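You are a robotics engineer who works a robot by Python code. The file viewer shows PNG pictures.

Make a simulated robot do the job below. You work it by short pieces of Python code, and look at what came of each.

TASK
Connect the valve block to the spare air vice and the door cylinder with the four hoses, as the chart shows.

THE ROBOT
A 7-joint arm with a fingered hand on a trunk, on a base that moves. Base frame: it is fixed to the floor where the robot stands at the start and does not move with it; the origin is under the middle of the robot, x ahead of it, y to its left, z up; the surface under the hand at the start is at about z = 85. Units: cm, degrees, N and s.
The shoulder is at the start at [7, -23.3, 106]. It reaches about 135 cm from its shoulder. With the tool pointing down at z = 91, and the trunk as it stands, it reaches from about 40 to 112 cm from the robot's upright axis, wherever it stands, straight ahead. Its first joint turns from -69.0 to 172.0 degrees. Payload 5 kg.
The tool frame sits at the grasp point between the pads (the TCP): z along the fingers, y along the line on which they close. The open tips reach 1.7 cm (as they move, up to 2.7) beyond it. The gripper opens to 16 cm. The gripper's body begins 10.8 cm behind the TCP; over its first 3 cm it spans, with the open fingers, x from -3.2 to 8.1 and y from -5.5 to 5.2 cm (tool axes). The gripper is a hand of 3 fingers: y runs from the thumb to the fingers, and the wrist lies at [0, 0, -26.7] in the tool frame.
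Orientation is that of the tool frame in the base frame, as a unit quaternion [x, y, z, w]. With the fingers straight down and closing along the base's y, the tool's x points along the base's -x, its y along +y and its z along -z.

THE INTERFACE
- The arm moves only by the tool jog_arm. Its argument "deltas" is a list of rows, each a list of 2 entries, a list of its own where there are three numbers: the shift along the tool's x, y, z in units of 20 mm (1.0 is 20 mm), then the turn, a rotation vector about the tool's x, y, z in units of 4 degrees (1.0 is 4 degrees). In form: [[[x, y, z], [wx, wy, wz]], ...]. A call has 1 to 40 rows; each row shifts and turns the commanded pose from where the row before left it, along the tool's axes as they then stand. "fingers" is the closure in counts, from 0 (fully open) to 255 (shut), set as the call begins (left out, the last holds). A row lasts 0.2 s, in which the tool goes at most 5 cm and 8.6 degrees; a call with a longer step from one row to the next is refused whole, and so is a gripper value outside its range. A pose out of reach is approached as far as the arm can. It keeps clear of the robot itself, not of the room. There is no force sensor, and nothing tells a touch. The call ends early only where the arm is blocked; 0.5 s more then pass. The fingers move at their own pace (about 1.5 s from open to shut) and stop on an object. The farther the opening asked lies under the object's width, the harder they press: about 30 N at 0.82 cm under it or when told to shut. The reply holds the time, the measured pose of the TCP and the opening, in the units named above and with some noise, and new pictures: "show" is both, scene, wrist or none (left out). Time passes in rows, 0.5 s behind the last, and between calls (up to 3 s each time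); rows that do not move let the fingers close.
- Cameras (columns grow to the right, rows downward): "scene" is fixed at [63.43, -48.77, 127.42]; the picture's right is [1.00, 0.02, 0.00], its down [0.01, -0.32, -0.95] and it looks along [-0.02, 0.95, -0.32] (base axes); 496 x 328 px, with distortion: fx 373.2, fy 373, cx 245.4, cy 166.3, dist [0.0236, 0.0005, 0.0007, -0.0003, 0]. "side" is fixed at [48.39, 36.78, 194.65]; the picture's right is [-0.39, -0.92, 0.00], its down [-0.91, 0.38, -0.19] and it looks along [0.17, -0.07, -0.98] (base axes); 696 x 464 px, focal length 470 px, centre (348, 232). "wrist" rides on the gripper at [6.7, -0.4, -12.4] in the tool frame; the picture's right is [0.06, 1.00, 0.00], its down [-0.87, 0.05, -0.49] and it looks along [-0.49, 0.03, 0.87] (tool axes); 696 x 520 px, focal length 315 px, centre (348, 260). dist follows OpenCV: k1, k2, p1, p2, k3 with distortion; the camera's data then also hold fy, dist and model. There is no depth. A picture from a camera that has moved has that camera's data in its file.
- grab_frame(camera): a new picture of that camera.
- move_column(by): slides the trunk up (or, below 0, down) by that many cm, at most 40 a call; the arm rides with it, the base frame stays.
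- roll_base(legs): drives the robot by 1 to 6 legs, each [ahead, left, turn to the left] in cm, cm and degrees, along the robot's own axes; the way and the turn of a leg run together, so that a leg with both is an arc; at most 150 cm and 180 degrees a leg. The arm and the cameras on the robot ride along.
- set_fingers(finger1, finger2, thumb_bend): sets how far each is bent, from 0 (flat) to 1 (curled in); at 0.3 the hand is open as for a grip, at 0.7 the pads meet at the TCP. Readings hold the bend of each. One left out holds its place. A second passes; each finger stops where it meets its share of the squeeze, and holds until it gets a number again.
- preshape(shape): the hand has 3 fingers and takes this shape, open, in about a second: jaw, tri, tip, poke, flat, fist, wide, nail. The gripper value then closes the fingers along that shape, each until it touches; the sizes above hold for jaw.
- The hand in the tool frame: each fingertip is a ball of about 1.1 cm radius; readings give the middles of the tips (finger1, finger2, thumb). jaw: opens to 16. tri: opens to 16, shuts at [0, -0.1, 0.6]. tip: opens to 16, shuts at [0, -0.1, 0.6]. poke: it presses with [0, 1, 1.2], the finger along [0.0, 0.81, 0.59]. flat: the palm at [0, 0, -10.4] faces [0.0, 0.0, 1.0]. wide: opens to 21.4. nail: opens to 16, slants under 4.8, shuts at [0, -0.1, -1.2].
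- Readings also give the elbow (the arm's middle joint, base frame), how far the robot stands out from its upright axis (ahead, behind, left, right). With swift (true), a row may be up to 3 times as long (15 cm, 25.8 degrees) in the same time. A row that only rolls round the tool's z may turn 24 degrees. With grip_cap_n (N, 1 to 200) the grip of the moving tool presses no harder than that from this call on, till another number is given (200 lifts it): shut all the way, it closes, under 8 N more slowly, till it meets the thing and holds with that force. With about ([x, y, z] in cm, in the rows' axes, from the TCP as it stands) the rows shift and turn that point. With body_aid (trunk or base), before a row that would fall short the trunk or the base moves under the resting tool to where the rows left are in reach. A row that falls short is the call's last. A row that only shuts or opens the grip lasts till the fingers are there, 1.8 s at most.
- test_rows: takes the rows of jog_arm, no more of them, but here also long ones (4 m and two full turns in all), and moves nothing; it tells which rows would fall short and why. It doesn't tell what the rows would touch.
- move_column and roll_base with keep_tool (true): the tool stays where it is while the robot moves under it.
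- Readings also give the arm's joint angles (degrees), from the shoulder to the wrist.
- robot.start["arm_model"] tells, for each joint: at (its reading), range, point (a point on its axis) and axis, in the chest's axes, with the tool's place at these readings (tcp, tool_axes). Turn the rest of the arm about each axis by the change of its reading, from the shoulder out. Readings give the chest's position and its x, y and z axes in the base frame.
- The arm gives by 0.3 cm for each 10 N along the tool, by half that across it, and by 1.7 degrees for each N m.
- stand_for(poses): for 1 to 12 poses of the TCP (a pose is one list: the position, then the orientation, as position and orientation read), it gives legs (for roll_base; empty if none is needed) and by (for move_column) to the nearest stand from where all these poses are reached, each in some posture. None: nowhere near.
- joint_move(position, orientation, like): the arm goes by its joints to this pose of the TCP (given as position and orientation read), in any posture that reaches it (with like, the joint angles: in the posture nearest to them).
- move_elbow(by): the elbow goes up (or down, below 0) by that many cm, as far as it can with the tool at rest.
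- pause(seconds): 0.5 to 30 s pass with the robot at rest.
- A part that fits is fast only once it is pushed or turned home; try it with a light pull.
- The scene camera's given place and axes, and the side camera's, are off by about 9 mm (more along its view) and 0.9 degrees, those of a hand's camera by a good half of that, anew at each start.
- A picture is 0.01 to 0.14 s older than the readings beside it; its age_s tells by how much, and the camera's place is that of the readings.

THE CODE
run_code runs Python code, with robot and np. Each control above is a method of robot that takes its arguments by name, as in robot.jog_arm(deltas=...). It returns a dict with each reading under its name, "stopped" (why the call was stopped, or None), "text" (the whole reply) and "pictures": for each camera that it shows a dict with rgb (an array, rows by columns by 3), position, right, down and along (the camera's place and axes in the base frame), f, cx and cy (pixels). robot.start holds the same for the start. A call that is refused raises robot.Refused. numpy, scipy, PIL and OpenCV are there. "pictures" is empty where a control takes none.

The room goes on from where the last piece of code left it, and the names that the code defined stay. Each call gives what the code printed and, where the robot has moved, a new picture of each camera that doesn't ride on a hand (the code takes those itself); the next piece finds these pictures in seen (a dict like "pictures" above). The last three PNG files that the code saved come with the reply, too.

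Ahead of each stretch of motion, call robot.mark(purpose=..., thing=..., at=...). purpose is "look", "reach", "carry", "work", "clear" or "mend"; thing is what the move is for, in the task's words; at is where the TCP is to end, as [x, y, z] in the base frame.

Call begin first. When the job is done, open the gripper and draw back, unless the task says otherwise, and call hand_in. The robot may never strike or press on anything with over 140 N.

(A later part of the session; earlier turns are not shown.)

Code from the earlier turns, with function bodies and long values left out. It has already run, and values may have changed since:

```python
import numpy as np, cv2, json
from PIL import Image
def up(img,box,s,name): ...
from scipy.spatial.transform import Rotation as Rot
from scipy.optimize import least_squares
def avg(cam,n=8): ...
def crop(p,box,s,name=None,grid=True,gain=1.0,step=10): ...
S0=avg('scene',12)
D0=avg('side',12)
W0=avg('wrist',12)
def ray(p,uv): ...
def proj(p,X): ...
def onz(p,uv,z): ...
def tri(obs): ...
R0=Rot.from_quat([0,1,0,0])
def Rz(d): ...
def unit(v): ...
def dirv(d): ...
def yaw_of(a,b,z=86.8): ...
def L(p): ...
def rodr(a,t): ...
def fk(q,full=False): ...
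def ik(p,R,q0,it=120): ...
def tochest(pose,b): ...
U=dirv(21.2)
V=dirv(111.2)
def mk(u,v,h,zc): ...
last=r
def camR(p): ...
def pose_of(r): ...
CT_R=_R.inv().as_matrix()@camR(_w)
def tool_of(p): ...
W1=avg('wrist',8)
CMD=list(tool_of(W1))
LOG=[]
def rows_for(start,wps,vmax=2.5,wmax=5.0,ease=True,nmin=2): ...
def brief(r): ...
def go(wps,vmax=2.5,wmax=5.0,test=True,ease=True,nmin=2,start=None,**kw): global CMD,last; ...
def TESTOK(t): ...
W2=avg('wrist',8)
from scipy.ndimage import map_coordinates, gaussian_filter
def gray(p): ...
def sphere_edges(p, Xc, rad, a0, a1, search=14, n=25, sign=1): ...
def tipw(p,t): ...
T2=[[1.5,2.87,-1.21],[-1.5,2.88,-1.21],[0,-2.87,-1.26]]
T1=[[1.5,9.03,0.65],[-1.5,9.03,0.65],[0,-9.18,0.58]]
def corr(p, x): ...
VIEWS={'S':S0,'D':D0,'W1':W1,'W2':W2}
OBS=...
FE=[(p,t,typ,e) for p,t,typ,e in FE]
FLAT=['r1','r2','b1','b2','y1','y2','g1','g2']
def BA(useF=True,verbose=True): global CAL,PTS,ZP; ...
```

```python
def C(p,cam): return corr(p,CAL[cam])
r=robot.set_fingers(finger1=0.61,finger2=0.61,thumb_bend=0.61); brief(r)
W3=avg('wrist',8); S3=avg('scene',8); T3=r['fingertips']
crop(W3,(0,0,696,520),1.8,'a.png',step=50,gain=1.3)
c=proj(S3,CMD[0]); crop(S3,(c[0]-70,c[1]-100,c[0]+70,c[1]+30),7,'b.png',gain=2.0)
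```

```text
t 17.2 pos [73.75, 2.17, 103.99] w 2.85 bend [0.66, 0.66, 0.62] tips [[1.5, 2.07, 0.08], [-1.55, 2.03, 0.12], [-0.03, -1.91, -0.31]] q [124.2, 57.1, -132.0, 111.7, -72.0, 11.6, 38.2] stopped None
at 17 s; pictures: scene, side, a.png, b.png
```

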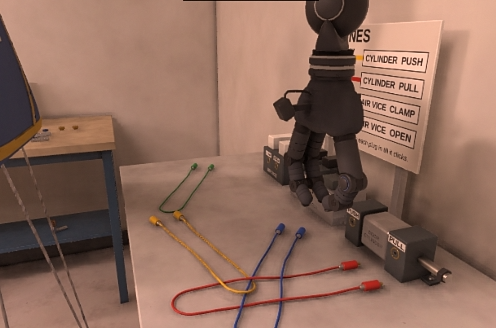

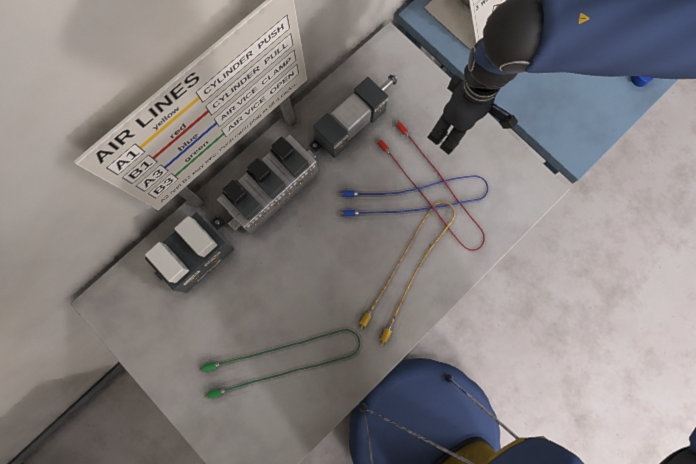

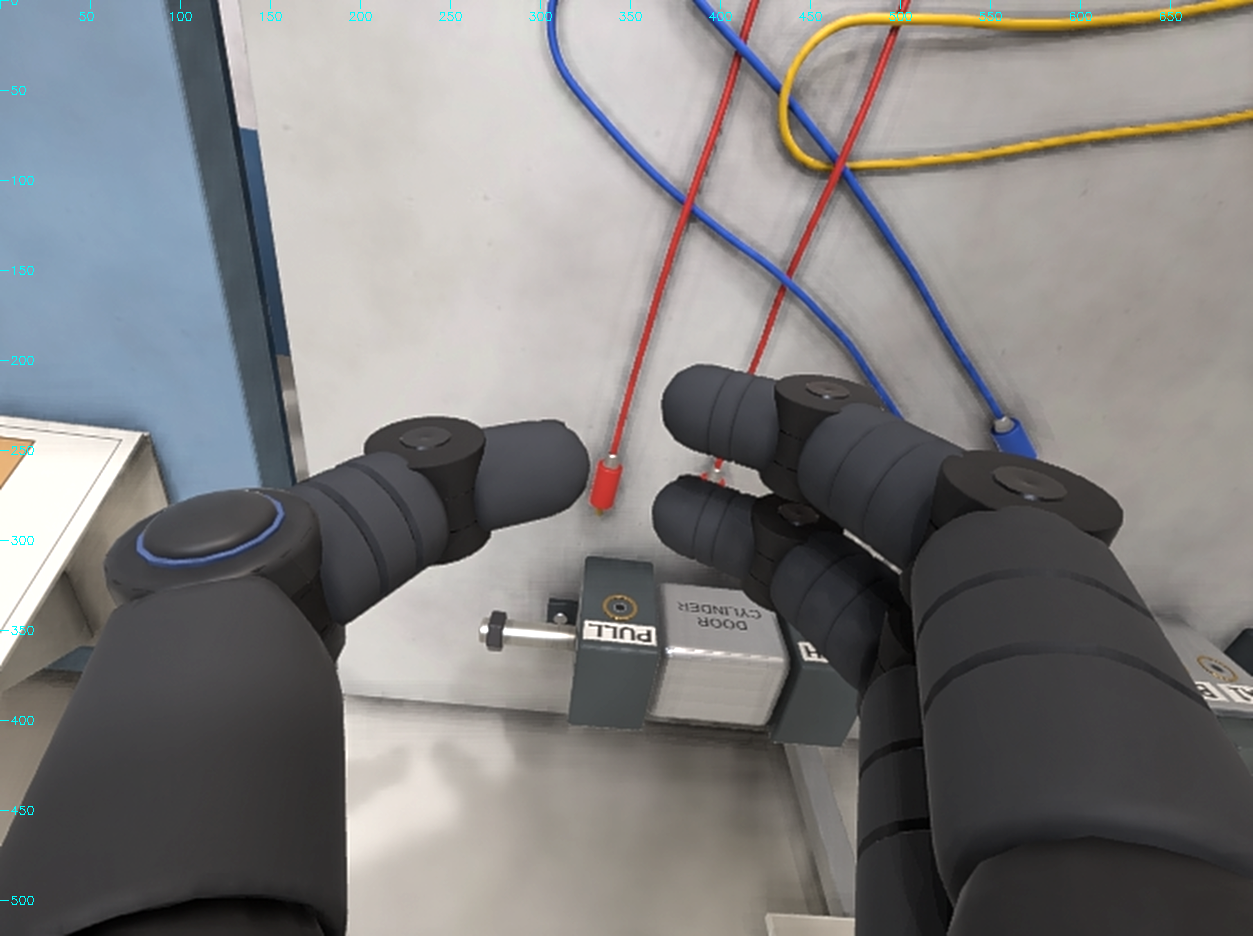

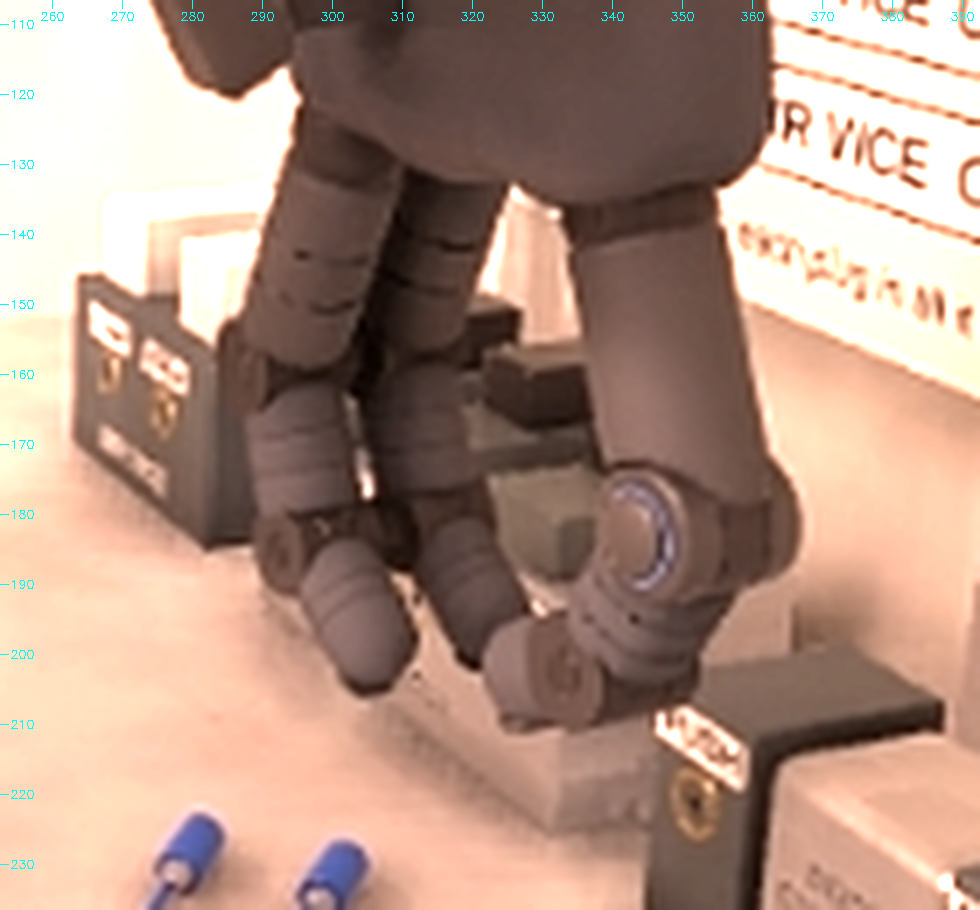

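```python
r=robot.pause(seconds=0.5); brief(r)
def intool(p,uv,x,cam='wrist',pose=None):
    o,d=ray(C(p,cam),uv);P,R=pose or tool_of(p)
    o=R.inv().apply(o-P);d=R.inv().apply(d); return o+d*(x-o[0])/d[0]
print('nail: thumb DIP',intool(W2,(199,247),1.3),'PIP',intool(W2,(64,303),1.7),' f1 DIP',intool(W2,(494,225),2.65),'PIP',intool(W2,(635,283),2.8))
print('now : thumb DIP',intool(W3,(236,243),1.3),'PIP',intool(W3,(117,293),1.7),' f1 DIP',intool(W3,(459,216),2.65),'PIP',intool(W3,(572,268),2.8))
print('open: thumb DIP',intool(W1,(105,240),1.3),'PIP',intool(W1,(71,303),1.7),' f1 DIP',intool(W1,(585,228),2.65),'PIP',intool(W1,(637,282),2.8))
```

```text
t 17.7 pos [73.75, 2.18, 103.99] w 4.43 bend [0.61, 0.61, 0.61] tips [[1.43, 2.85, 0.6], [-1.47, 2.74, 0.64], [0.0, -2.89, 0.4]] q [124.2, 57.1, -132.0, 111.7, -72.0, 11.6, 38.2] stopped None
nail: thumb DIP [ 1.3  -5.12 -2.18] PIP [ 1.7  -6.67 -6.07]  f1 DIP [ 2.65  5.15 -2.15] PIP [ 2.8   7.03 -5.86]
now : thumb DIP [ 1.3  -3.95 -1.74] PIP [ 1.7  -5.73 -5.59]  f1 DIP [ 2.65  4.16 -1.43] PIP [ 2.8   5.86 -5.24]
open: thumb DIP [ 1.3  -8.52 -1.96] PIP [ 1.7  -6.52 -6.06]  f1 DIP [ 2.65  8.46 -2.02] PIP [ 2.8   7.12 -5.81]
at 18 s; pictures: scene, side
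```

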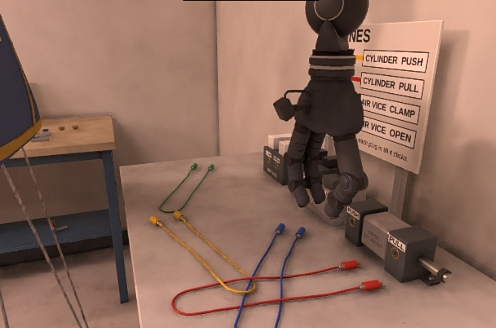

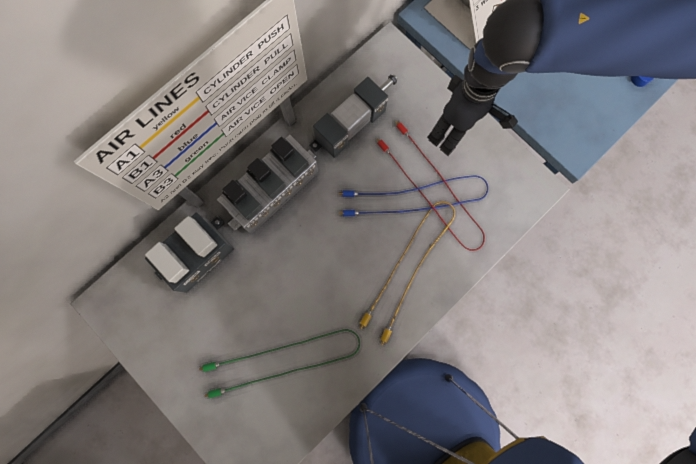

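```python
W3=avg('wrist',8); S3=avg('scene',8); T3=r['fingertips']
crop(W3,(40,170,680,400),2,'a.png',step=20,gain=1.8)
c=proj(S3,CMD[0]); crop(S3,(c[0]-70,c[1]-100,c[0]+70,c[1]+30),7,'b.png',gain=2.0)
Sc=C(S0,'scene');Dc=C(D0,'side')
for nm,a,b in [('valve top right front',(332.7,192),(315.5,161.5)),('grey3 top front right',(332,181.5),(308,161.5)),('grey3 top front left',(322,175.5),(294,173.5)),('black3 top front right',(343,168.5),(292.5,148)),('vice top right front',(282,157),(223.5,240.5)),('white2 top front right',(283.5,145),(214,240)),('white2 top front left',(278,141.5),(200,253))]:
    X,e=tri([(Sc,a),(Dc,b)]);print(nm,'u %.1f v %.1f z %.1f'%(X@U,X@V,X[2]),e)
```

```text
valve top right front u 87.1 v -2.0 z 94.1 [array([-0.1,  0. ]), array([-0. , -0.1])]
grey3 top front right u 87.7 v -0.5 z 96.0 [array([-0.2,  0. ]), array([-0.1, -0.2])]
grey3 top front left u 87.7 v 3.6 z 96.0 [array([ 0.3, -0.1]), array([0.1, 0.3])]
black3 top front right u 91.2 v 0.4 z 98.5 [array([ 0.8, -0.2]), array([0.2, 0.8])]
vice top right front u 87.5 v 24.5 z 94.5 [array([ 1.1, -0.2]), array([0.6, 1.4])]
white2 top front right u 88.2 v 25.5 z 97.7 [array([ 0.5, -0.1]), array([0.3, 0.7])]
white2 top front left u 88.2 v 29.4 z 97.8 [array([ 0.3, -0.1]), array([0.2, 0.5])]
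at 18 s; pictures: a.png, b.png
```

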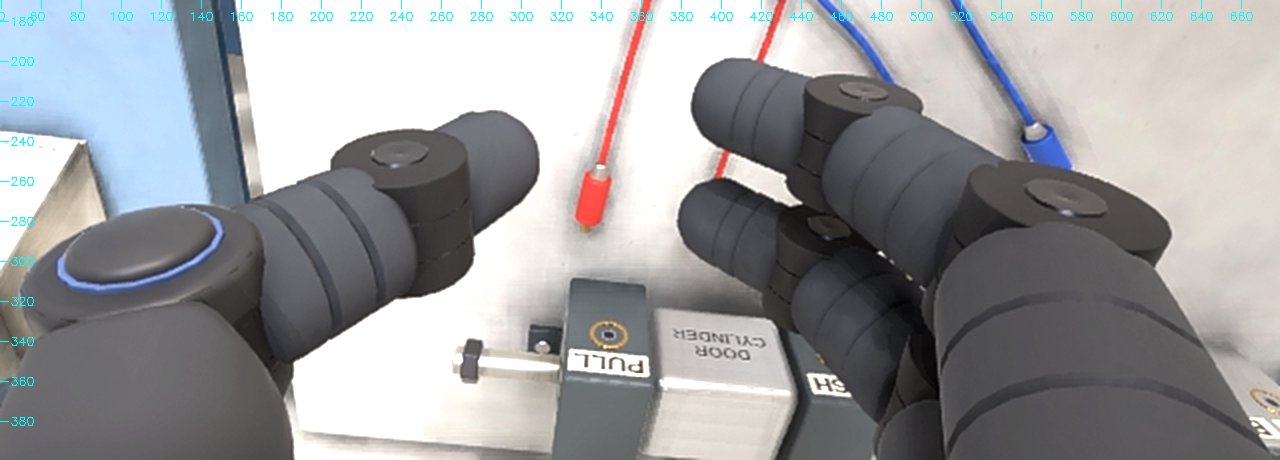

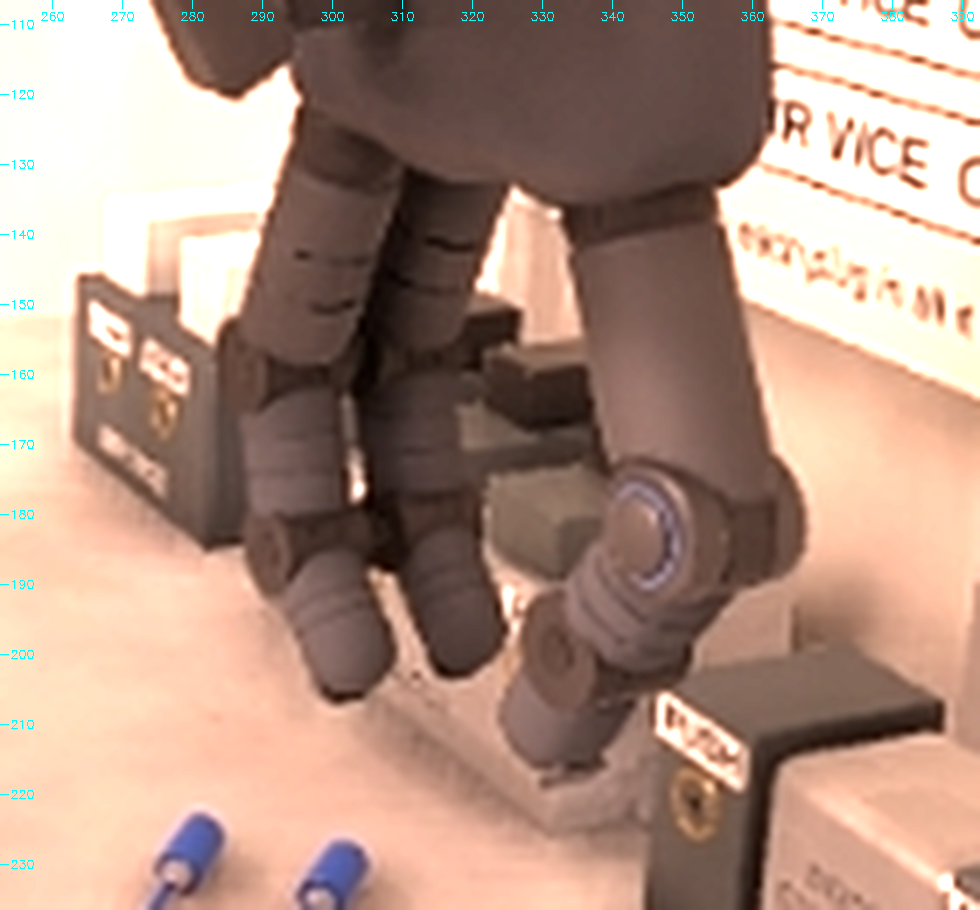

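```python
from scipy.spatial import ConvexHull
from scipy.special import erf
PL=dict(r=0.75,L=2.8,sr=0.22,sL=0.9,fr=0.42,fL=0.7)
def axis_of(yaw,pitch):
    y,p=np.radians([yaw,pitch]);return np.array([np.cos(y)*np.cos(p),np.sin(y)*np.cos(p),np.sin(p)])
def circ(c,d,r,n=40):
    e1=unit(np.cross(d,[0.01,0.02,1]));e2=np.cross(d,e1);a=np.linspace(0,2*np.pi,n,endpoint=False)
    return c+r*(np.outer(np.cos(a),e1)+np.outer(np.sin(a),e2))
def hull_sd(cam,P3,px):
    q=proj(cam,P3);h=ConvexHull(q);return (px@h.equations[:,:2].T+h.equations[:,2]).max(1)
def body_pts(c,d,r,L,bev=0.08):
    return np.vstack([circ(c+d*(L/2-bev),d,r),circ(c-d*(L/2-bev),d,r),circ(c+d*L/2,d,r-bev),circ(c-d*L/2,d,r-bev)])
def colorness(p,col,cam):
    im=p['rgb'].astype(float)
    if cam=='scene': im=im*[1,1.30,1.50]
    R,G,B=im[...,0],im[...,1],im[...,2]
    return {'r':R-(G+B)/2,'b':B-(G+R)/2,'g':G-(R+B)/2,'y':(R+G)/2-B}[col]
def fit_plug(views,col,c0,yaw0,pitch0=0,free_dims=False,zprior=None,pitchsd=30,occl=None,extra=None,verbose=True,iters=3):
    x=np.r_[c0,yaw0,pitch0,PL['r'],PL['L']]
    for it in range(iters):
        dat=[]
        for p,camn in views:
            cam=C(p,camn);d=axis_of(x[3],x[4]);c=x[:3];P3=body_pts(c,d,x[5],x[6]);q=proj(cam,P3)
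            sc=cam['f']/np.linalg.norm(c-cam['position']);m=max(3,0.3*sc) if it>0 else max(4,0.6*sc)
            x0,y0=np.floor(q.min(0)-m-1).astype(int);x1,y1=np.ceil(q.max(0)+m+1).astype(int)
            H,W=p['rgb'].shape[:2];x0=max(x0,0);y0=max(y0,0);x1=min(x1,W-1);y1=min(y1,H-1)
            yy,xx=np.mgrid[y0:y1+1,x0:x1+1];px=np.c_[xx.ravel(),yy.ravel()].astype(float)
            sd=hull_sd(cam,P3,px);ok=np.abs(sd)<m
            fer=np.vstack([circ(c-d*x[6]/2,d,PL['fr']),circ(c-d*(x[6]/2+PL['fL']+0.8),d,PL['fr'])])
            ok&=hull_sd(cam,fer,px)>(1.5 if camn=='wrist' else 0.5)
            sp=np.vstack([circ(c+d*x[6]/2,d,PL['sr']),circ(c+d*(x[6]/2+PL['sL']),d,PL['sr'])])
            if camn=='wrist': ok&=~((hull_sd(cam,sp,px)<1.5)&(sd>-2))
            if occl is not None: ok&=~occl(p,camn,px)
            cm=colorness(p,col,camn)[yy,xx].ravel()
            hi=np.percentile(cm[sd<0],80);lo=np.median(cm[sd>1.5])
            v=np.clip((cm-lo)/(0.75*(hi-lo)),0,1)
            dat.append((cam,px[ok],v[ok],camn))
        def res(x):
            d=axis_of(x[3],x[4]);P3=body_pts(x[:3],d,x[5],x[6]);out=[]
            for (cam,px,v,camn),off in zip(dat,x[7:]):
                sd=hull_sd(cam,P3,px)-off;out.append((0.5-0.5*erf(sd/(1.3 if it>0 else 2.5))-v)/0.3)
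            pr=[(x[5]-PL['r'])/(0.2 if free_dims else 0.001),(x[6]-PL['L'])/(0.3 if free_dims else 0.001),(x[4]-pitch0)/pitchsd]+list((x[7:]-0.2)/0.1)
            if zprior is not None: pr.append((x[2]-zprior[0])/zprior[1])
            if extra is not None: pr+=list(extra(x[:3],d))
            return np.r_[np.concatenate(out),pr]
        s=least_squares(res,np.r_[x[:7],np.full(len(dat),0.2)],x_scale=np.r_[.1,.1,.1,3,3,.1,.1,np.full(len(dat),.5)],diff_step=1e-6);x=s.x
    sd=np.sqrt(np.diag(np.linalg.inv(s.jac.T@s.jac)))
    if verbose: print('plug c',x[:3],'yaw %.1f pitch %.1f r %.3f L %.3f'%tuple(x[3:7]),'off',x[7:],'sd',sd[:5],'rms %.2f'%np.sqrt(np.mean(s.fun**2)))
    return x[:3].copy(),x[3],x[4]
def draw_plug(p,camn,c,d,half=None,s=None,name=None,marks=(),gain=1.3,center=None):
    cam=C(p,camn);q=proj(cam,c if center is None else center);sc=cam['f']/np.linalg.norm(c-cam['position'])
    half=half or int(3.2*sc);s=s or 800/(2*half)
    box=[max(0,int(q[0]-half)),max(0,int(q[1]-half)),int(q[0]+half),int(q[1]+half)]
    im=crop(p,box,s,gain=gain,step=10 if half<80 else 20)
    T=lambda q:((q-np.array(box[:2])+0.5)*s)
    def hl(P3,colr):
        q=proj(cam,P3);h=ConvexHull(q);cv2.polylines(im,[np.round(T(q[h.vertices])).astype(np.int32)],True,colr,1,cv2.LINE_AA)
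    L=PL['L'];hl(body_pts(c,d,PL['r'],L),(255,255,255))
    hl(np.vstack([circ(c+d*L/2,d,PL['sr']),circ(c+d*(L/2+PL['sL']),d,PL['sr'])]),(0,255,0))
    hl(np.vstack([circ(c-d*L/2,d,PL['fr']),circ(c-d*(L/2+PL['fL']),d,PL['fr'])]),(0,255,255))
    for P3 in marks:
        P3=np.atleast_2d(P3)
        if len(P3)>2: hl(P3,(255,0,255))
        else:
            for m in proj(cam,P3): cv2.drawMarker(im,tuple(np.round(T(m)).astype(int)),(255,0,255),cv2.MARKER_CROSS,10,1)
    if name: Image.fromarray(im).save(name)
    return im
def side_by_side(ims,name):
    h=max(i.shape[0] for i in ims);Image.fromarray(np.hstack([np.pad(i,((0,h-i.shape[0]),(0,4),(0,0))) for i in ims])).save(name)
vs=[(W3,'wrist'),(W1,'wrist'),(S0,'scene'),(D0,'side')]
c,yw,pt=fit_plug(vs,'r',PTS['r2'],16,free_dims=True)
side_by_side([draw_plug(p,n,c,axis_of(yw,pt),s=None,half=None) [::1] for p,n in vs[:1]+vs[2:3]],'a.png')
side_by_side([draw_plug(p,n,c,axis_of(yw,pt)) for p,n in [vs[1],vs[3]]],'b.png')
```

```text
plug c [84.29  6.72 86.42] yaw 16.1 pitch -1.5 r 0.744 L 2.783 off [0.22 0.19 0.2  0.18] sd [0.02 0.01 0.02 0.55 1.43] rms 0.21
at 18 s; pictures: a.png, b.png
```

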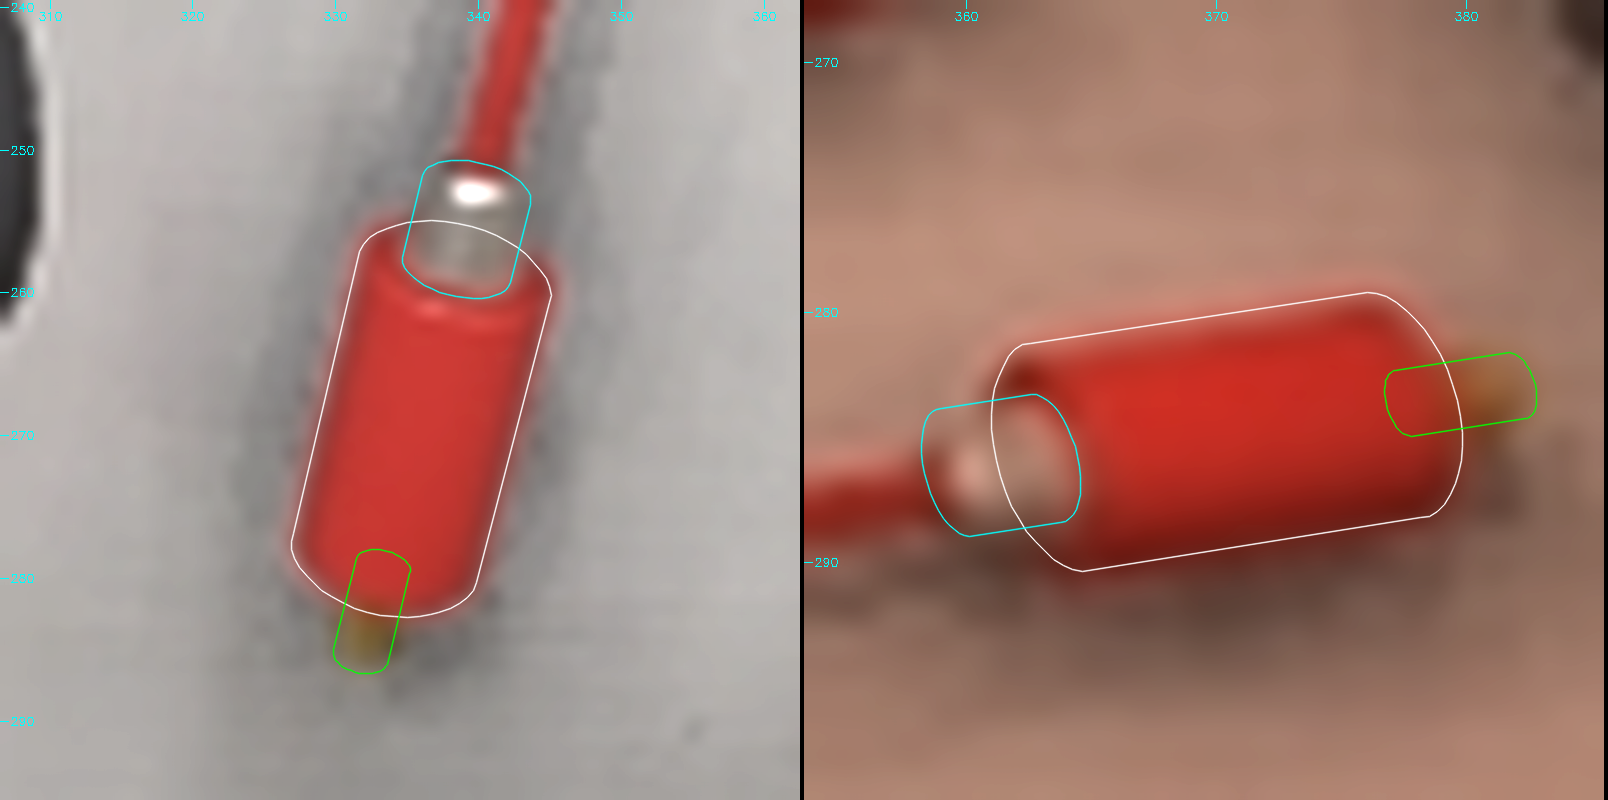

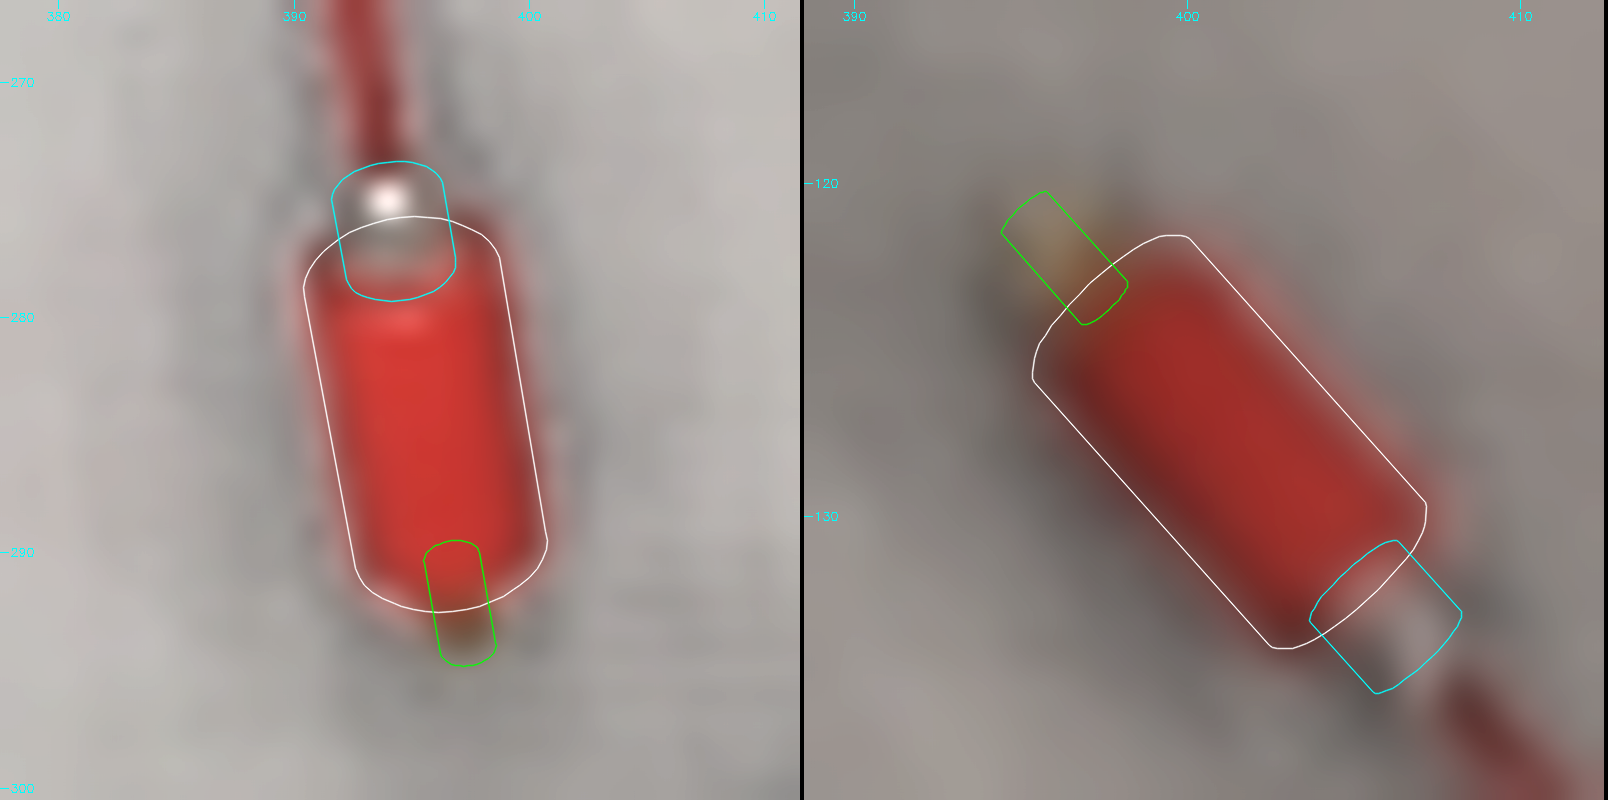

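```python
SIG=13.0
def grasp_pose(c,yaw,sig=None,ax=0.0,dz=0.0):
    sig=SIG if sig is None else sig
    R=Rz(yaw+sig)*R0;s=np.radians(sig)
    ct=np.array([-1.5+1.8*np.sin(s),-0.03,1.0-0*dz])+ax*np.array([-np.cos(s),-np.sin(s),0])
    return np.array(c)-R.apply(ct)+[0,0,dz],R
gp=grasp_pose(c,yw);print(gp[0])
r=go([(gp[0]+[-1.5,-0.6,7],gp[1]),(gp[0]+[0,0,3.5],gp[1])])
W4=avg('wrist',8);S4=avg('scene',8)
print(tool_of(W4)[0])
c4,yw4,pt4=fit_plug([(W4,'wrist')],'r',c,yw,zprior=(c[2],0.01),pitchsd=1)
c5,yw5,pt5=fit_plug([(W4,'wrist'),(W3,'wrist')],'r',c,yw,free_dims=True)
crop(W4,(100,100,620,520),2.2,'a.png',step=20,gain=1.3)
draw_plug(W4,'wrist',c5,axis_of(yw5,pt5),name='b.png')
```

```text
[83.32  6.21 87.42]
t 19.8 pos [83.29, 6.39, 90.92] w 4.48 bend [0.61, 0.61, 0.61] tips [[1.43, 2.85, 0.6], [-1.47, 2.74, 0.64], [-0.05, -2.96, 0.53]] q [104.9, 49.1, -124.8, 94.9, -65.7, 7.2, 29.9] stopped None
   err [-0.03  0.18  0.  ] [-0.08 -0.14 -0.34]
[83.3   6.39 91.08]
plug c [84.31  6.81 86.42] yaw 15.8 pitch -0.1 r 0.750 L 2.800 off [0.17] sd [0.01 0.   0.01 0.25 0.88] rms 0.08
plug c [84.42  6.86 86.13] yaw 16.0 pitch -2.3 r 0.759 L 2.859 off [0.22 0.17] sd [0.08 0.04 0.19 0.42 3.45] rms 0.22
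at 20 s; pictures: scene, side, a.png, b.png
```

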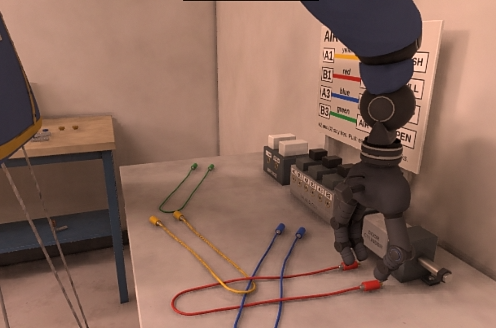

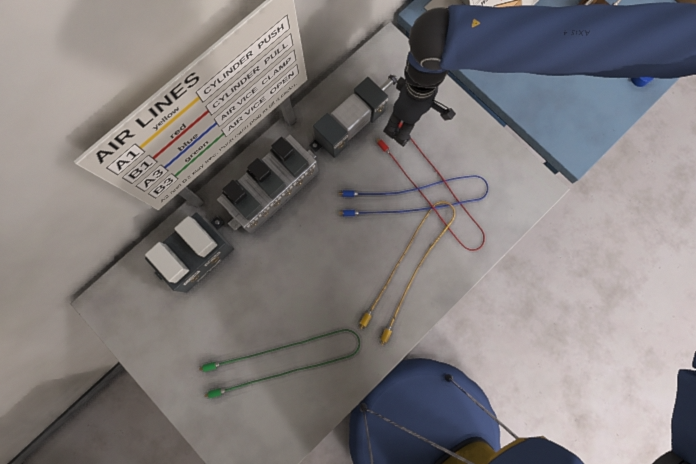

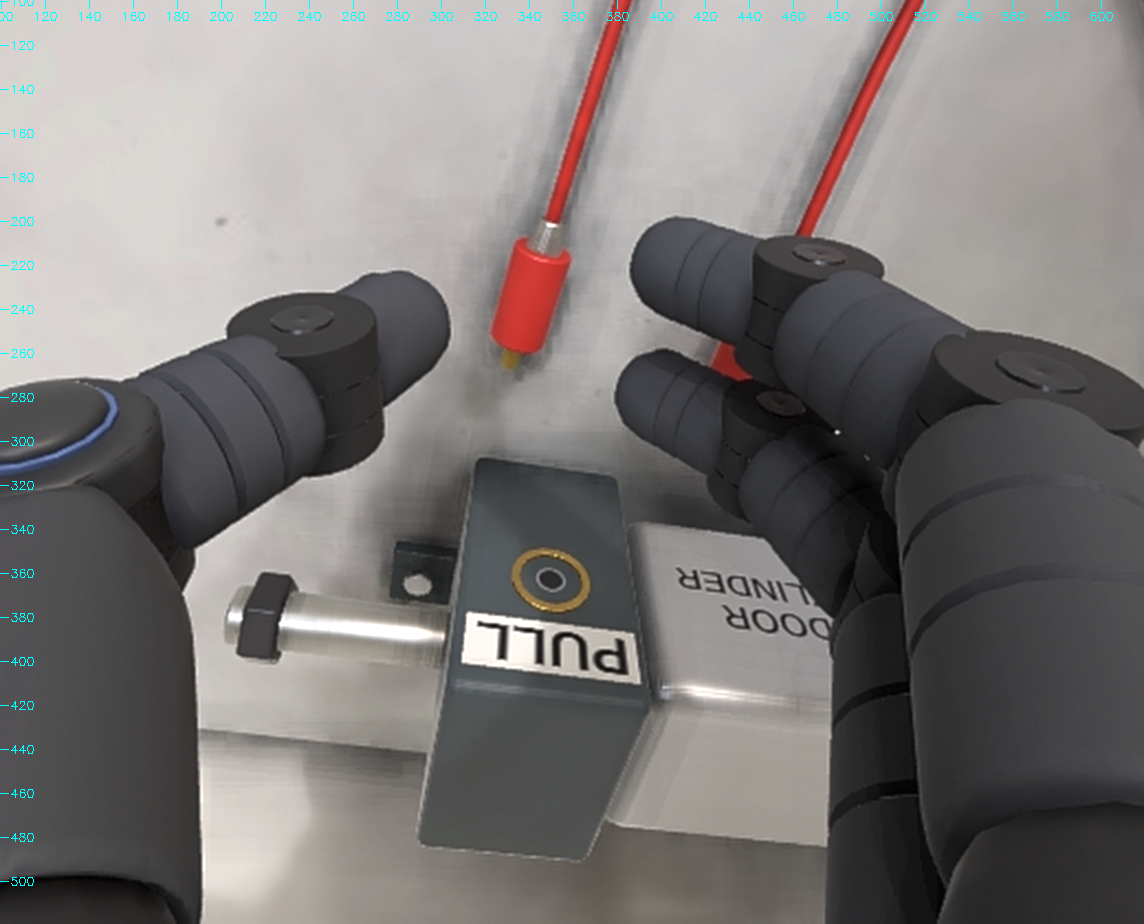

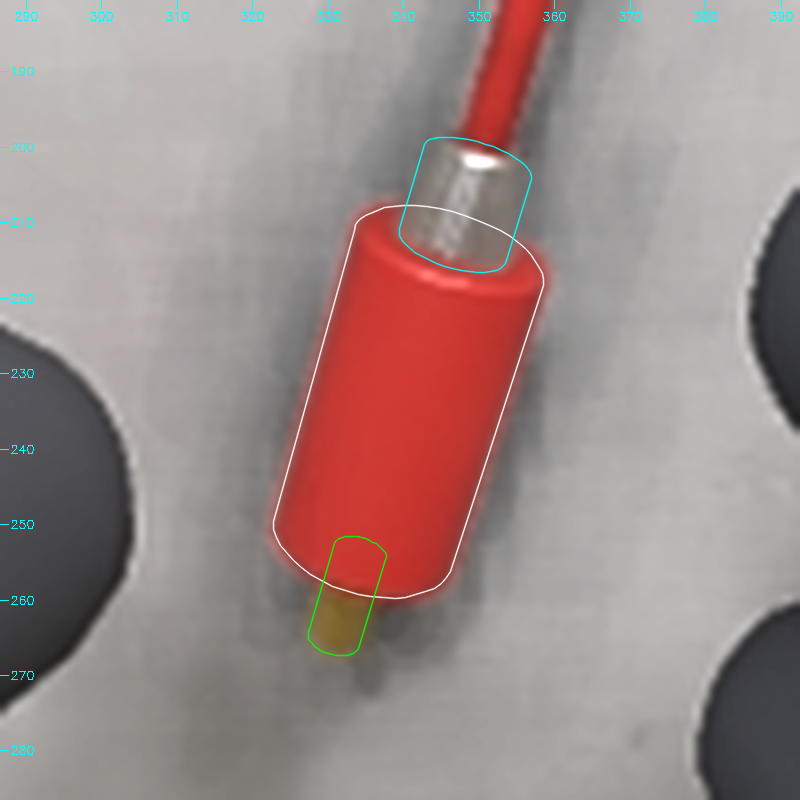

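```python
for i in range(4):
    p=robot.grab_frame(camera='wrist')['pictures']['wrist'];P,R=tool_of(p);print(P,np.degrees((R*CMD[1].inv()).as_rotvec()),p['age_s'])
def ring_fit(p,camn,X0,nrm,rad=0.95,verbose=False):
    # brass ring: returns image position of its projected centre
    cam=C(p,camn);im=p['rgb'].astype(float)
    if camn=='scene': im=im*[1,1.30,1.50]
    cm=(im[...,0]+im[...,1])/2-im[...,2]
    e1=unit(np.cross([0,0,1],nrm));e2=np.array([0,0,1.]);dv=unit(X0-cam['position'])
    X=np.array(X0,float);rr=rad
    for it in range(3):
        a=np.linspace(0,2*np.pi,48,endpoint=False);w=0.5 if it==0 else 0.3;s=np.linspace(rr-w,rr+w,41);P=[];Wt=[]
        for t in a:
            dd=np.cos(t)*e1+np.sin(t)*e2;q=proj(cam,X+np.outer(s,dd));v=map_coordinates(cm,[q[:,1],q[:,0]],order=1,mode='nearest')
            b=max(v[:4].mean(),v[-4:].mean());h=v.max()-b;v=np.clip(v-b-0.4*h,0,None)
            if h>8: P.append((v@s/v.sum())*np.array([np.cos(t),np.sin(t)]));Wt.append(h)
        P=np.array(P)
        sol=least_squares(lambda x:(np.linalg.norm(P-x[:2],axis=1)-x[2])/0.03,[0,0,rr],loss='cauchy');x=sol.x
        X=X+x[0]*e1+x[1]*e2;rr=x[2]
    if verbose: print('ring',proj(cam,X),'r %.3f n %d rms %.3f'%(rr,len(P),0.03*np.median(np.abs(sol.fun))))
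    return proj(cam,X),X,rr
for p in (W1,W3,W4): ring_fit(p,'wrist',PTS['PULL'],U,verbose=True)
ring_fit(S0,'scene',PTS['PULL'],U,verbose=True)
crop(W4,(285,295,415,425),8,'a.png',gain=1.5)
crop(W4,(200,330,410,500),5,'b.png',gain=1.5)
cc=proj(S4,CMD[0]); crop(S4,(cc[0]-60,cc[1]-70,cc[0]+60,cc[1]+40),8,'c.png',gain=2.0)
```

```text
[83.3   6.39 91.08] [-0.1  -0.16 -0.29] 0.114
[83.3   6.39 91.08] [-0.1  -0.16 -0.29] 0.114
[83.3   6.39 91.08] [-0.1  -0.16 -0.29] 0.114
[83.3   6.39 91.08] [-0.1  -0.16 -0.29] 0.114
ring [416.16 321.34] r 0.883 n 31 rms 0.010
ring [343.98 336.86] r 0.913 n 48 rms 0.003
ring [350.   362.73] r 0.914 n 48 rms 0.003
ring [394.76 252.65] r 0.849 n 10 rms 0.004
at 20 s; pictures: a.png, b.png, c.png
```

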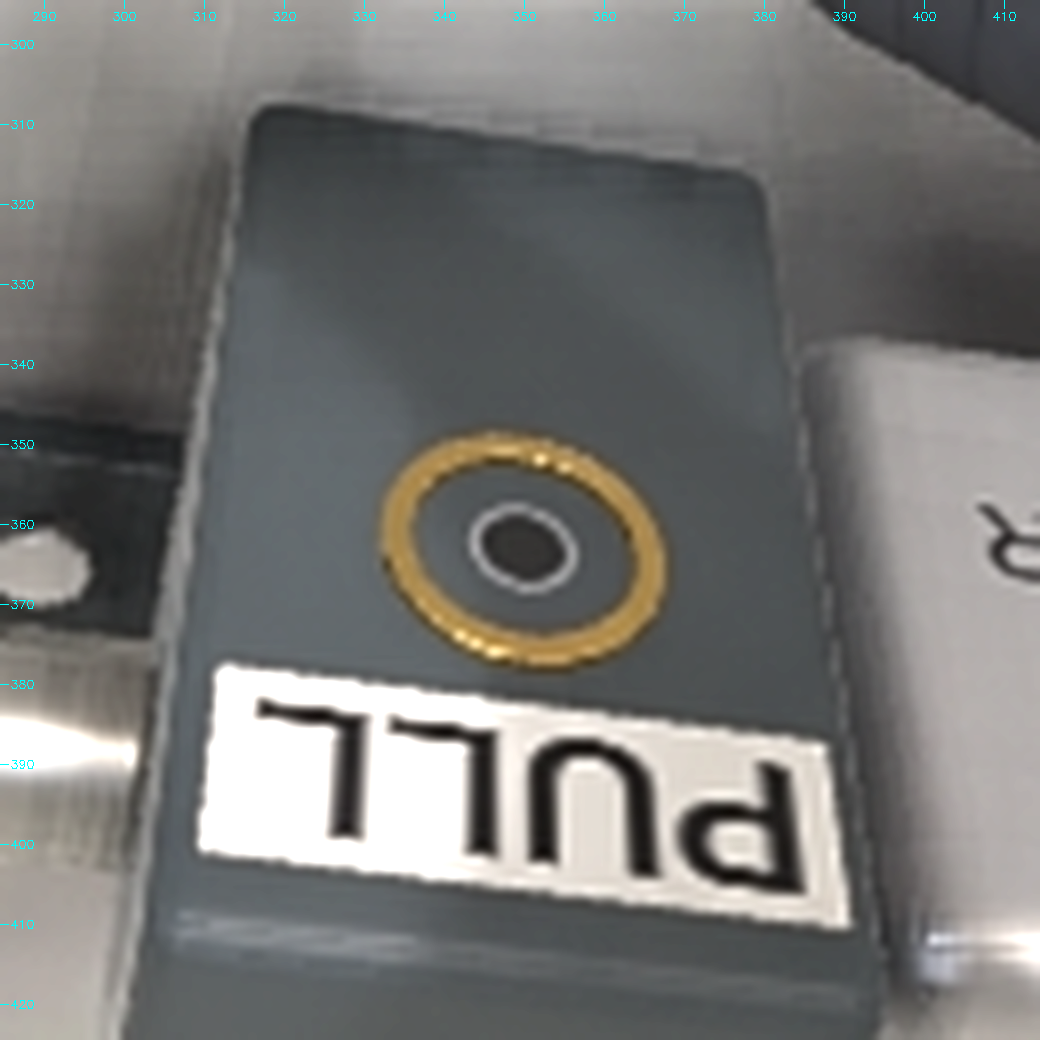

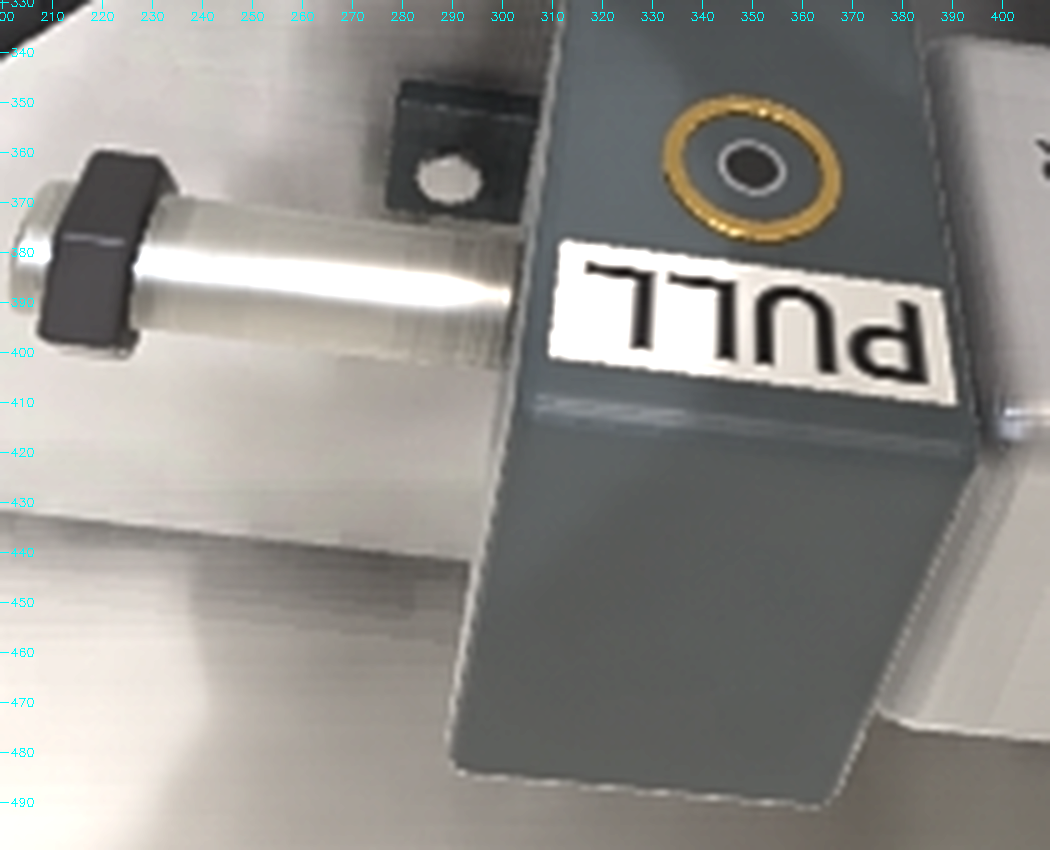

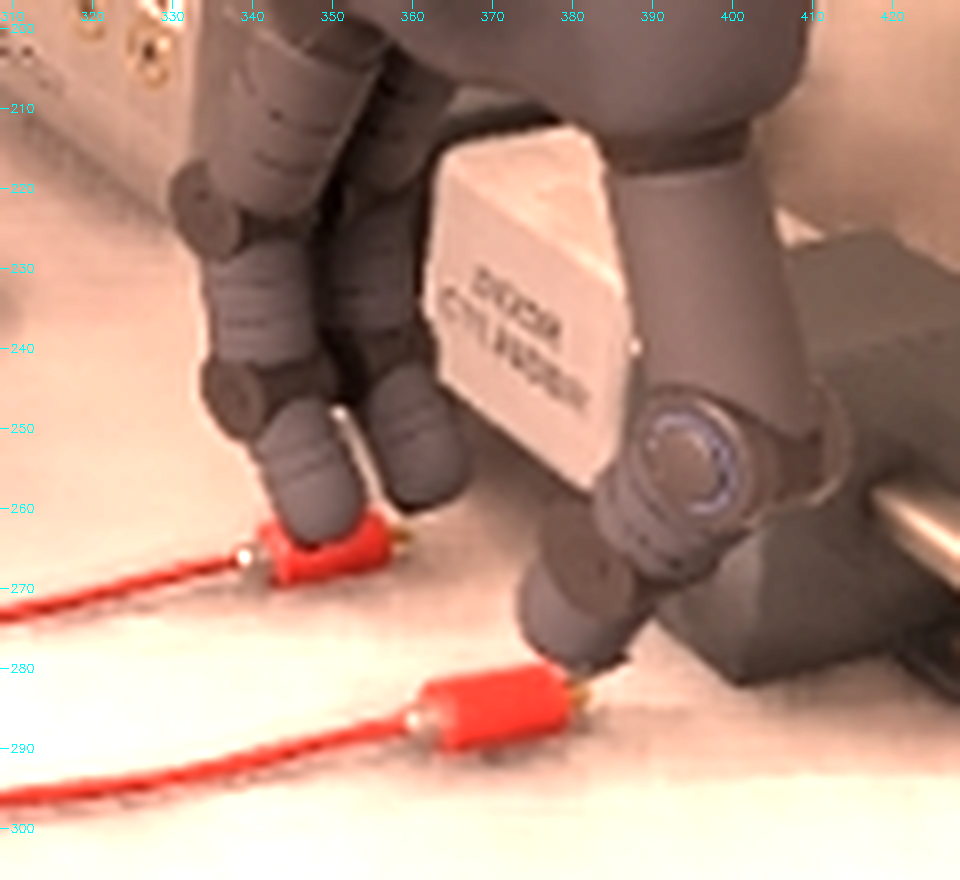

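```python
r=robot.pause(seconds=0.5); brief(r)
W5=avg('wrist',6);print(tool_of(W5)[0]);T5=r['fingertips']
uv5=ring_fit(W5,'wrist',PTS['PULL'],U,verbose=True)[0]
c6,_,_=fit_plug([(W5,'wrist')],'r',c,yw,zprior=(c[2],0.01),pitchsd=1)
print(np.abs(W5['rgb'].astype(float)-W4['rgb']).mean())
```

```text
t 20.3 pos [83.29, 6.39, 90.91] w 4.48 bend [0.61, 0.61, 0.61] tips [[1.43, 2.85, 0.6], [-1.47, 2.74, 0.64], [-0.05, -2.96, 0.53]] q [104.9, 49.1, -124.8, 95.0, -65.7, 7.1, 29.9] stopped None
[83.29  6.39 91.08]
ring [350.86 362.55] r 0.915 n 48 rms 0.004
plug c [84.28  6.86 86.41] yaw 15.9 pitch -0.2 r 0.750 L 2.800 off [0.16] sd [0.01 0.   0.01 0.26 0.88] rms 0.08
3.395499926318892
at 20 s; pictures: scene, side
```

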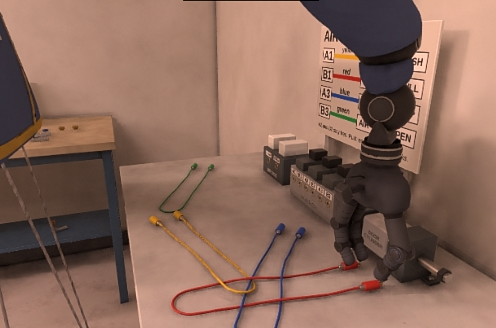

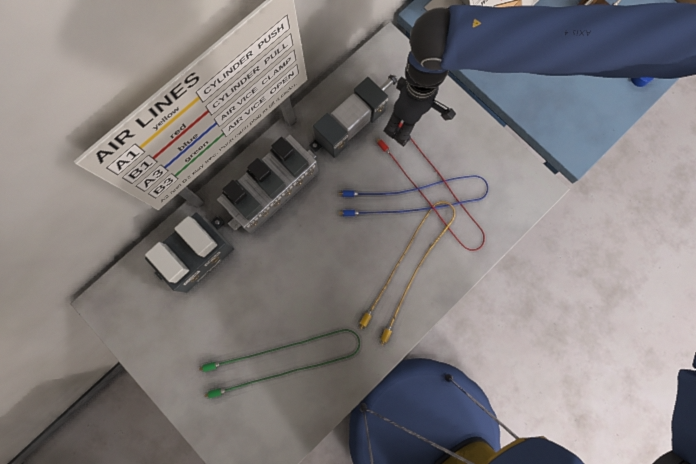

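```python
RD={'W0':(W0,[59.59,-4.1,121.7],[0,1,0,-0.001]),'W1':(W1,[59.57,-3.78,121.63],[-0.004,1,0.002,0.002]),'W2':(W2,LOG[0]['position'],LOG[0]['orientation']),'W3':(W3,[73.75,2.18,103.99],LOG[0]['orientation']),'W5':(W5,r['position'],r['orientation'])}
for k,(p,P,q) in RD.items():
    R=Rot.from_quat(q);print(k,R.inv().apply(p['position']-P),np.degrees(Rot.from_matrix(R.inv().as_matrix()@camR(p)@CT_R.T).as_rotvec()))
def fkbase(r):
    t,R=fk(np.array(r['joint angles']));A=np.array(r['chest axes']).T
    return np.array(r['chest position'])+A@t
for rr in (robot.start,LOG[0],LOG[1],r): print(fkbase(rr)-rr['position'],rr['chest position'])
print(r['text'])
```

```text
W0 [  6.71  -0.48 -12.43] [-0.  0.  0.]
W1 [  6.58  -0.59 -12.59] [0.21 0.09 0.07]
W2 [  6.52  -0.57 -12.52] [ 0.21  0.12 -0.11]
W3 [  6.52  -0.57 -12.52] [ 0.2   0.13 -0.11]
W5 [  6.69  -0.47 -12.61] [ 0.12  0.06 -0.16]
[-0.43  0.29  0.31] [0.31, -0.29, 105.97]
[-0.13  0.13  0.31] [-2.73, 27.7, 135.89]
[-0.31  0.08  0.29] [-2.76, 27.73, 136.04]
[-0.35  0.11  0.29] [-2.76, 27.72, 136.04]
clock: 20.3
position: [83.29, 6.39, 90.91]
orientation: [-0.247, 0.969, 0.0, 0.002]
width: 4.48
shape: fingers
bend: [0.61, 0.61, 0.61]
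fingertips: [[1.43, 2.85, 0.6], [-1.47, 2.74, 0.64], [-0.05, -2.96, 0.53]]
joint angles: [104.9, 49.1, -124.8, 95.0, -65.7, 7.1, 29.9]
elbow: [55.87, -22.53, 144.29]
trunk travel left (down, up): [-75.0, 19.0]
robot x, y, heading: [-3.6, 28.37, 14.2]
stands out: [84.9, 28.0, 28.0, 74.5]
chest position: [-2.76, 27.72, 136.04]
chest axes: [[0.9697, 0.2444, -0.0046], [-0.2444, 0.9697, 0.0049], [0.0057, -0.0036, 1.0]]
at 20 s; pictures: none, as the robot has not moved
```

```python
CT_t=np.array([6.65,-0.5,-12.5]); 
CT_R=Rot.from_rotvec(np.radians([0.13,0.07,-0.05])).as_matrix()@CT_R
def withpose(p,P,q):
    R=Rot.from_quat(q);o=dict(p);o['position']=np.array(P)+R.apply(CT_t);o['right'],o['down'],o['along']=(R.as_matrix()@CT_R).T;o['raw']=p;return o
OBS['PULL'].update({'W1':(416.0,321.2),'W2':(343.98,336.86),'W5':tuple(uv5),'S':(394.5,252.4)})
sh=np.array([0.86,-0.18])
for k,uv in {'c1':(315.8,307),'c2':(380,316),'c3':(289.5,483.7),'c4':(365.5,491.3),'screw':(289.3,365)}.items(): OBS[k]['W5']=tuple(np.array(uv)+sh)
OBS['r2']['W5']=tuple(proj(C(W5,'wrist'),c6))
OBS['r2']['W2']=tuple(proj(C(W3,'wrist'),c))
OBS['c5'].pop('W1')
for p,t,rad,a0,a1,typ in [(W5,[1.5,2.8,0.62],1.05,120,240,0),(W5,[-1.5,2.8,0.62],1.05,120,240,0),(W5,[0,-2.93,0.5],1.2,-50,50,1)]:
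    e=sphere_edges(C(p,'wrist'),tipw(p,t),rad,a0,a1,search=8); FE.append((p,t,typ,e))
for mode in ('pic','read'):
    for k in ('W1','W2','W5'): VIEWS[k]=RD[k][0] if mode=='pic' else withpose(*RD[k])
    print(mode);BA(True,False); print(PTS['PULL'],PTS['r2'])
```

```text
pic
wrist [ 0.25 -0.09  0.26  0.23  0.21  0.67] +- [0.04 0.03 0.06 0.11 0.1  0.15]
scene [-0.01  0.47  0.5  -0.32  0.29  0.05] 
side [-0.04  0.45  0.32 -0.51  0.31  0.14] 
rad [1.04 1.16] zp 86.24106699601636 +- 0.16193453913237346 cost 33.252827785397244
[89.32 10.63 90.32] [84.3   6.83 86.24]
read
wrist [ 0.35 -0.11  0.24  0.15 -0.11  0.74] +- [0.04 0.03 0.06 0.11 0.1  0.15]
scene [-0.06  0.6   0.45 -0.32  0.36  0.  ] 
side [-0.04  0.41  0.37 -0.51  0.28  0.17] 
rad [1.03 1.17] zp 86.07835582183418 +- 0.16493988032877885 cost 34.53608476504119
[89.42 10.63 90.18] [84.37  6.83 86.08]
at 20 s; pictures: none, as the robot has not moved
```

```python
def snap(wait=0.5,n=4,cams=('wrist','scene')):
    global last
    if wait: last=robot.pause(seconds=wait)
    o={}
    for cn in cams:
        p=avg(cn,n)
        if cn=='wrist': p=withpose(p,last['position'],last['orientation']);p['tips']=np.array(last['fingertips'])
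        o[cn]=p
    return [o[cn] for cn in cams]
def sync():
    global CMD
    CMD=list(pose_of(last))
last=r;sync()
W5r=VIEWS['W5']
c,yw,pt=fit_plug([(W5r,'wrist')],'r',PTS['r2'],16,zprior=(86.15,0.01),pitchsd=1)
gp=grasp_pose(c,yw);print(gp[0])
r=go([(np.r_[gp[0][:2],87.6],gp[1]),(np.r_[gp[0][:2],87.0],gp[1])],vmax=0.8)
W6,S6=snap();brief(last)
crop(W6,(220,150,480,380),4.5,'a.png',step=20,gain=1.3)
cc=proj(S6,CMD[0]); crop(S6,(cc[0]-50,cc[1]-50,cc[0]+50,cc[1]+30),10,'b.png',gain=1.6)
```

```text
plug c [84.34  6.84 86.15] yaw 15.6 pitch 0.3 r 0.750 L 2.800 off [0.26] sd [0.01 0.   0.01 0.26 0.89] rms 0.09
[83.37  6.34 87.15]
t 22.0 pos [83.27, 6.28, 87.04] w 4.48 bend [0.61, 0.61, 0.61] tips [[1.43, 2.85, 0.6], [-1.47, 2.74, 0.64], [-0.05, -2.96, 0.53]] q [101.5, 48.5, -124.7, 93.4, -63.5, 5.6, 29.4] stopped None
   err [-0.1  -0.06  0.04] [ 0.06 -0.22  0.03]
t 22.5 pos [83.27, 6.28, 87.04] w 4.48 bend [0.61, 0.61, 0.61] tips [[1.43, 2.85, 0.6], [-1.47, 2.74, 0.64], [-0.05, -2.96, 0.53]] q [101.6, 48.5, -124.7, 93.4, -63.5, 5.6, 29.4] stopped None
at 23 s; pictures: scene, side, a.png, b.png
```

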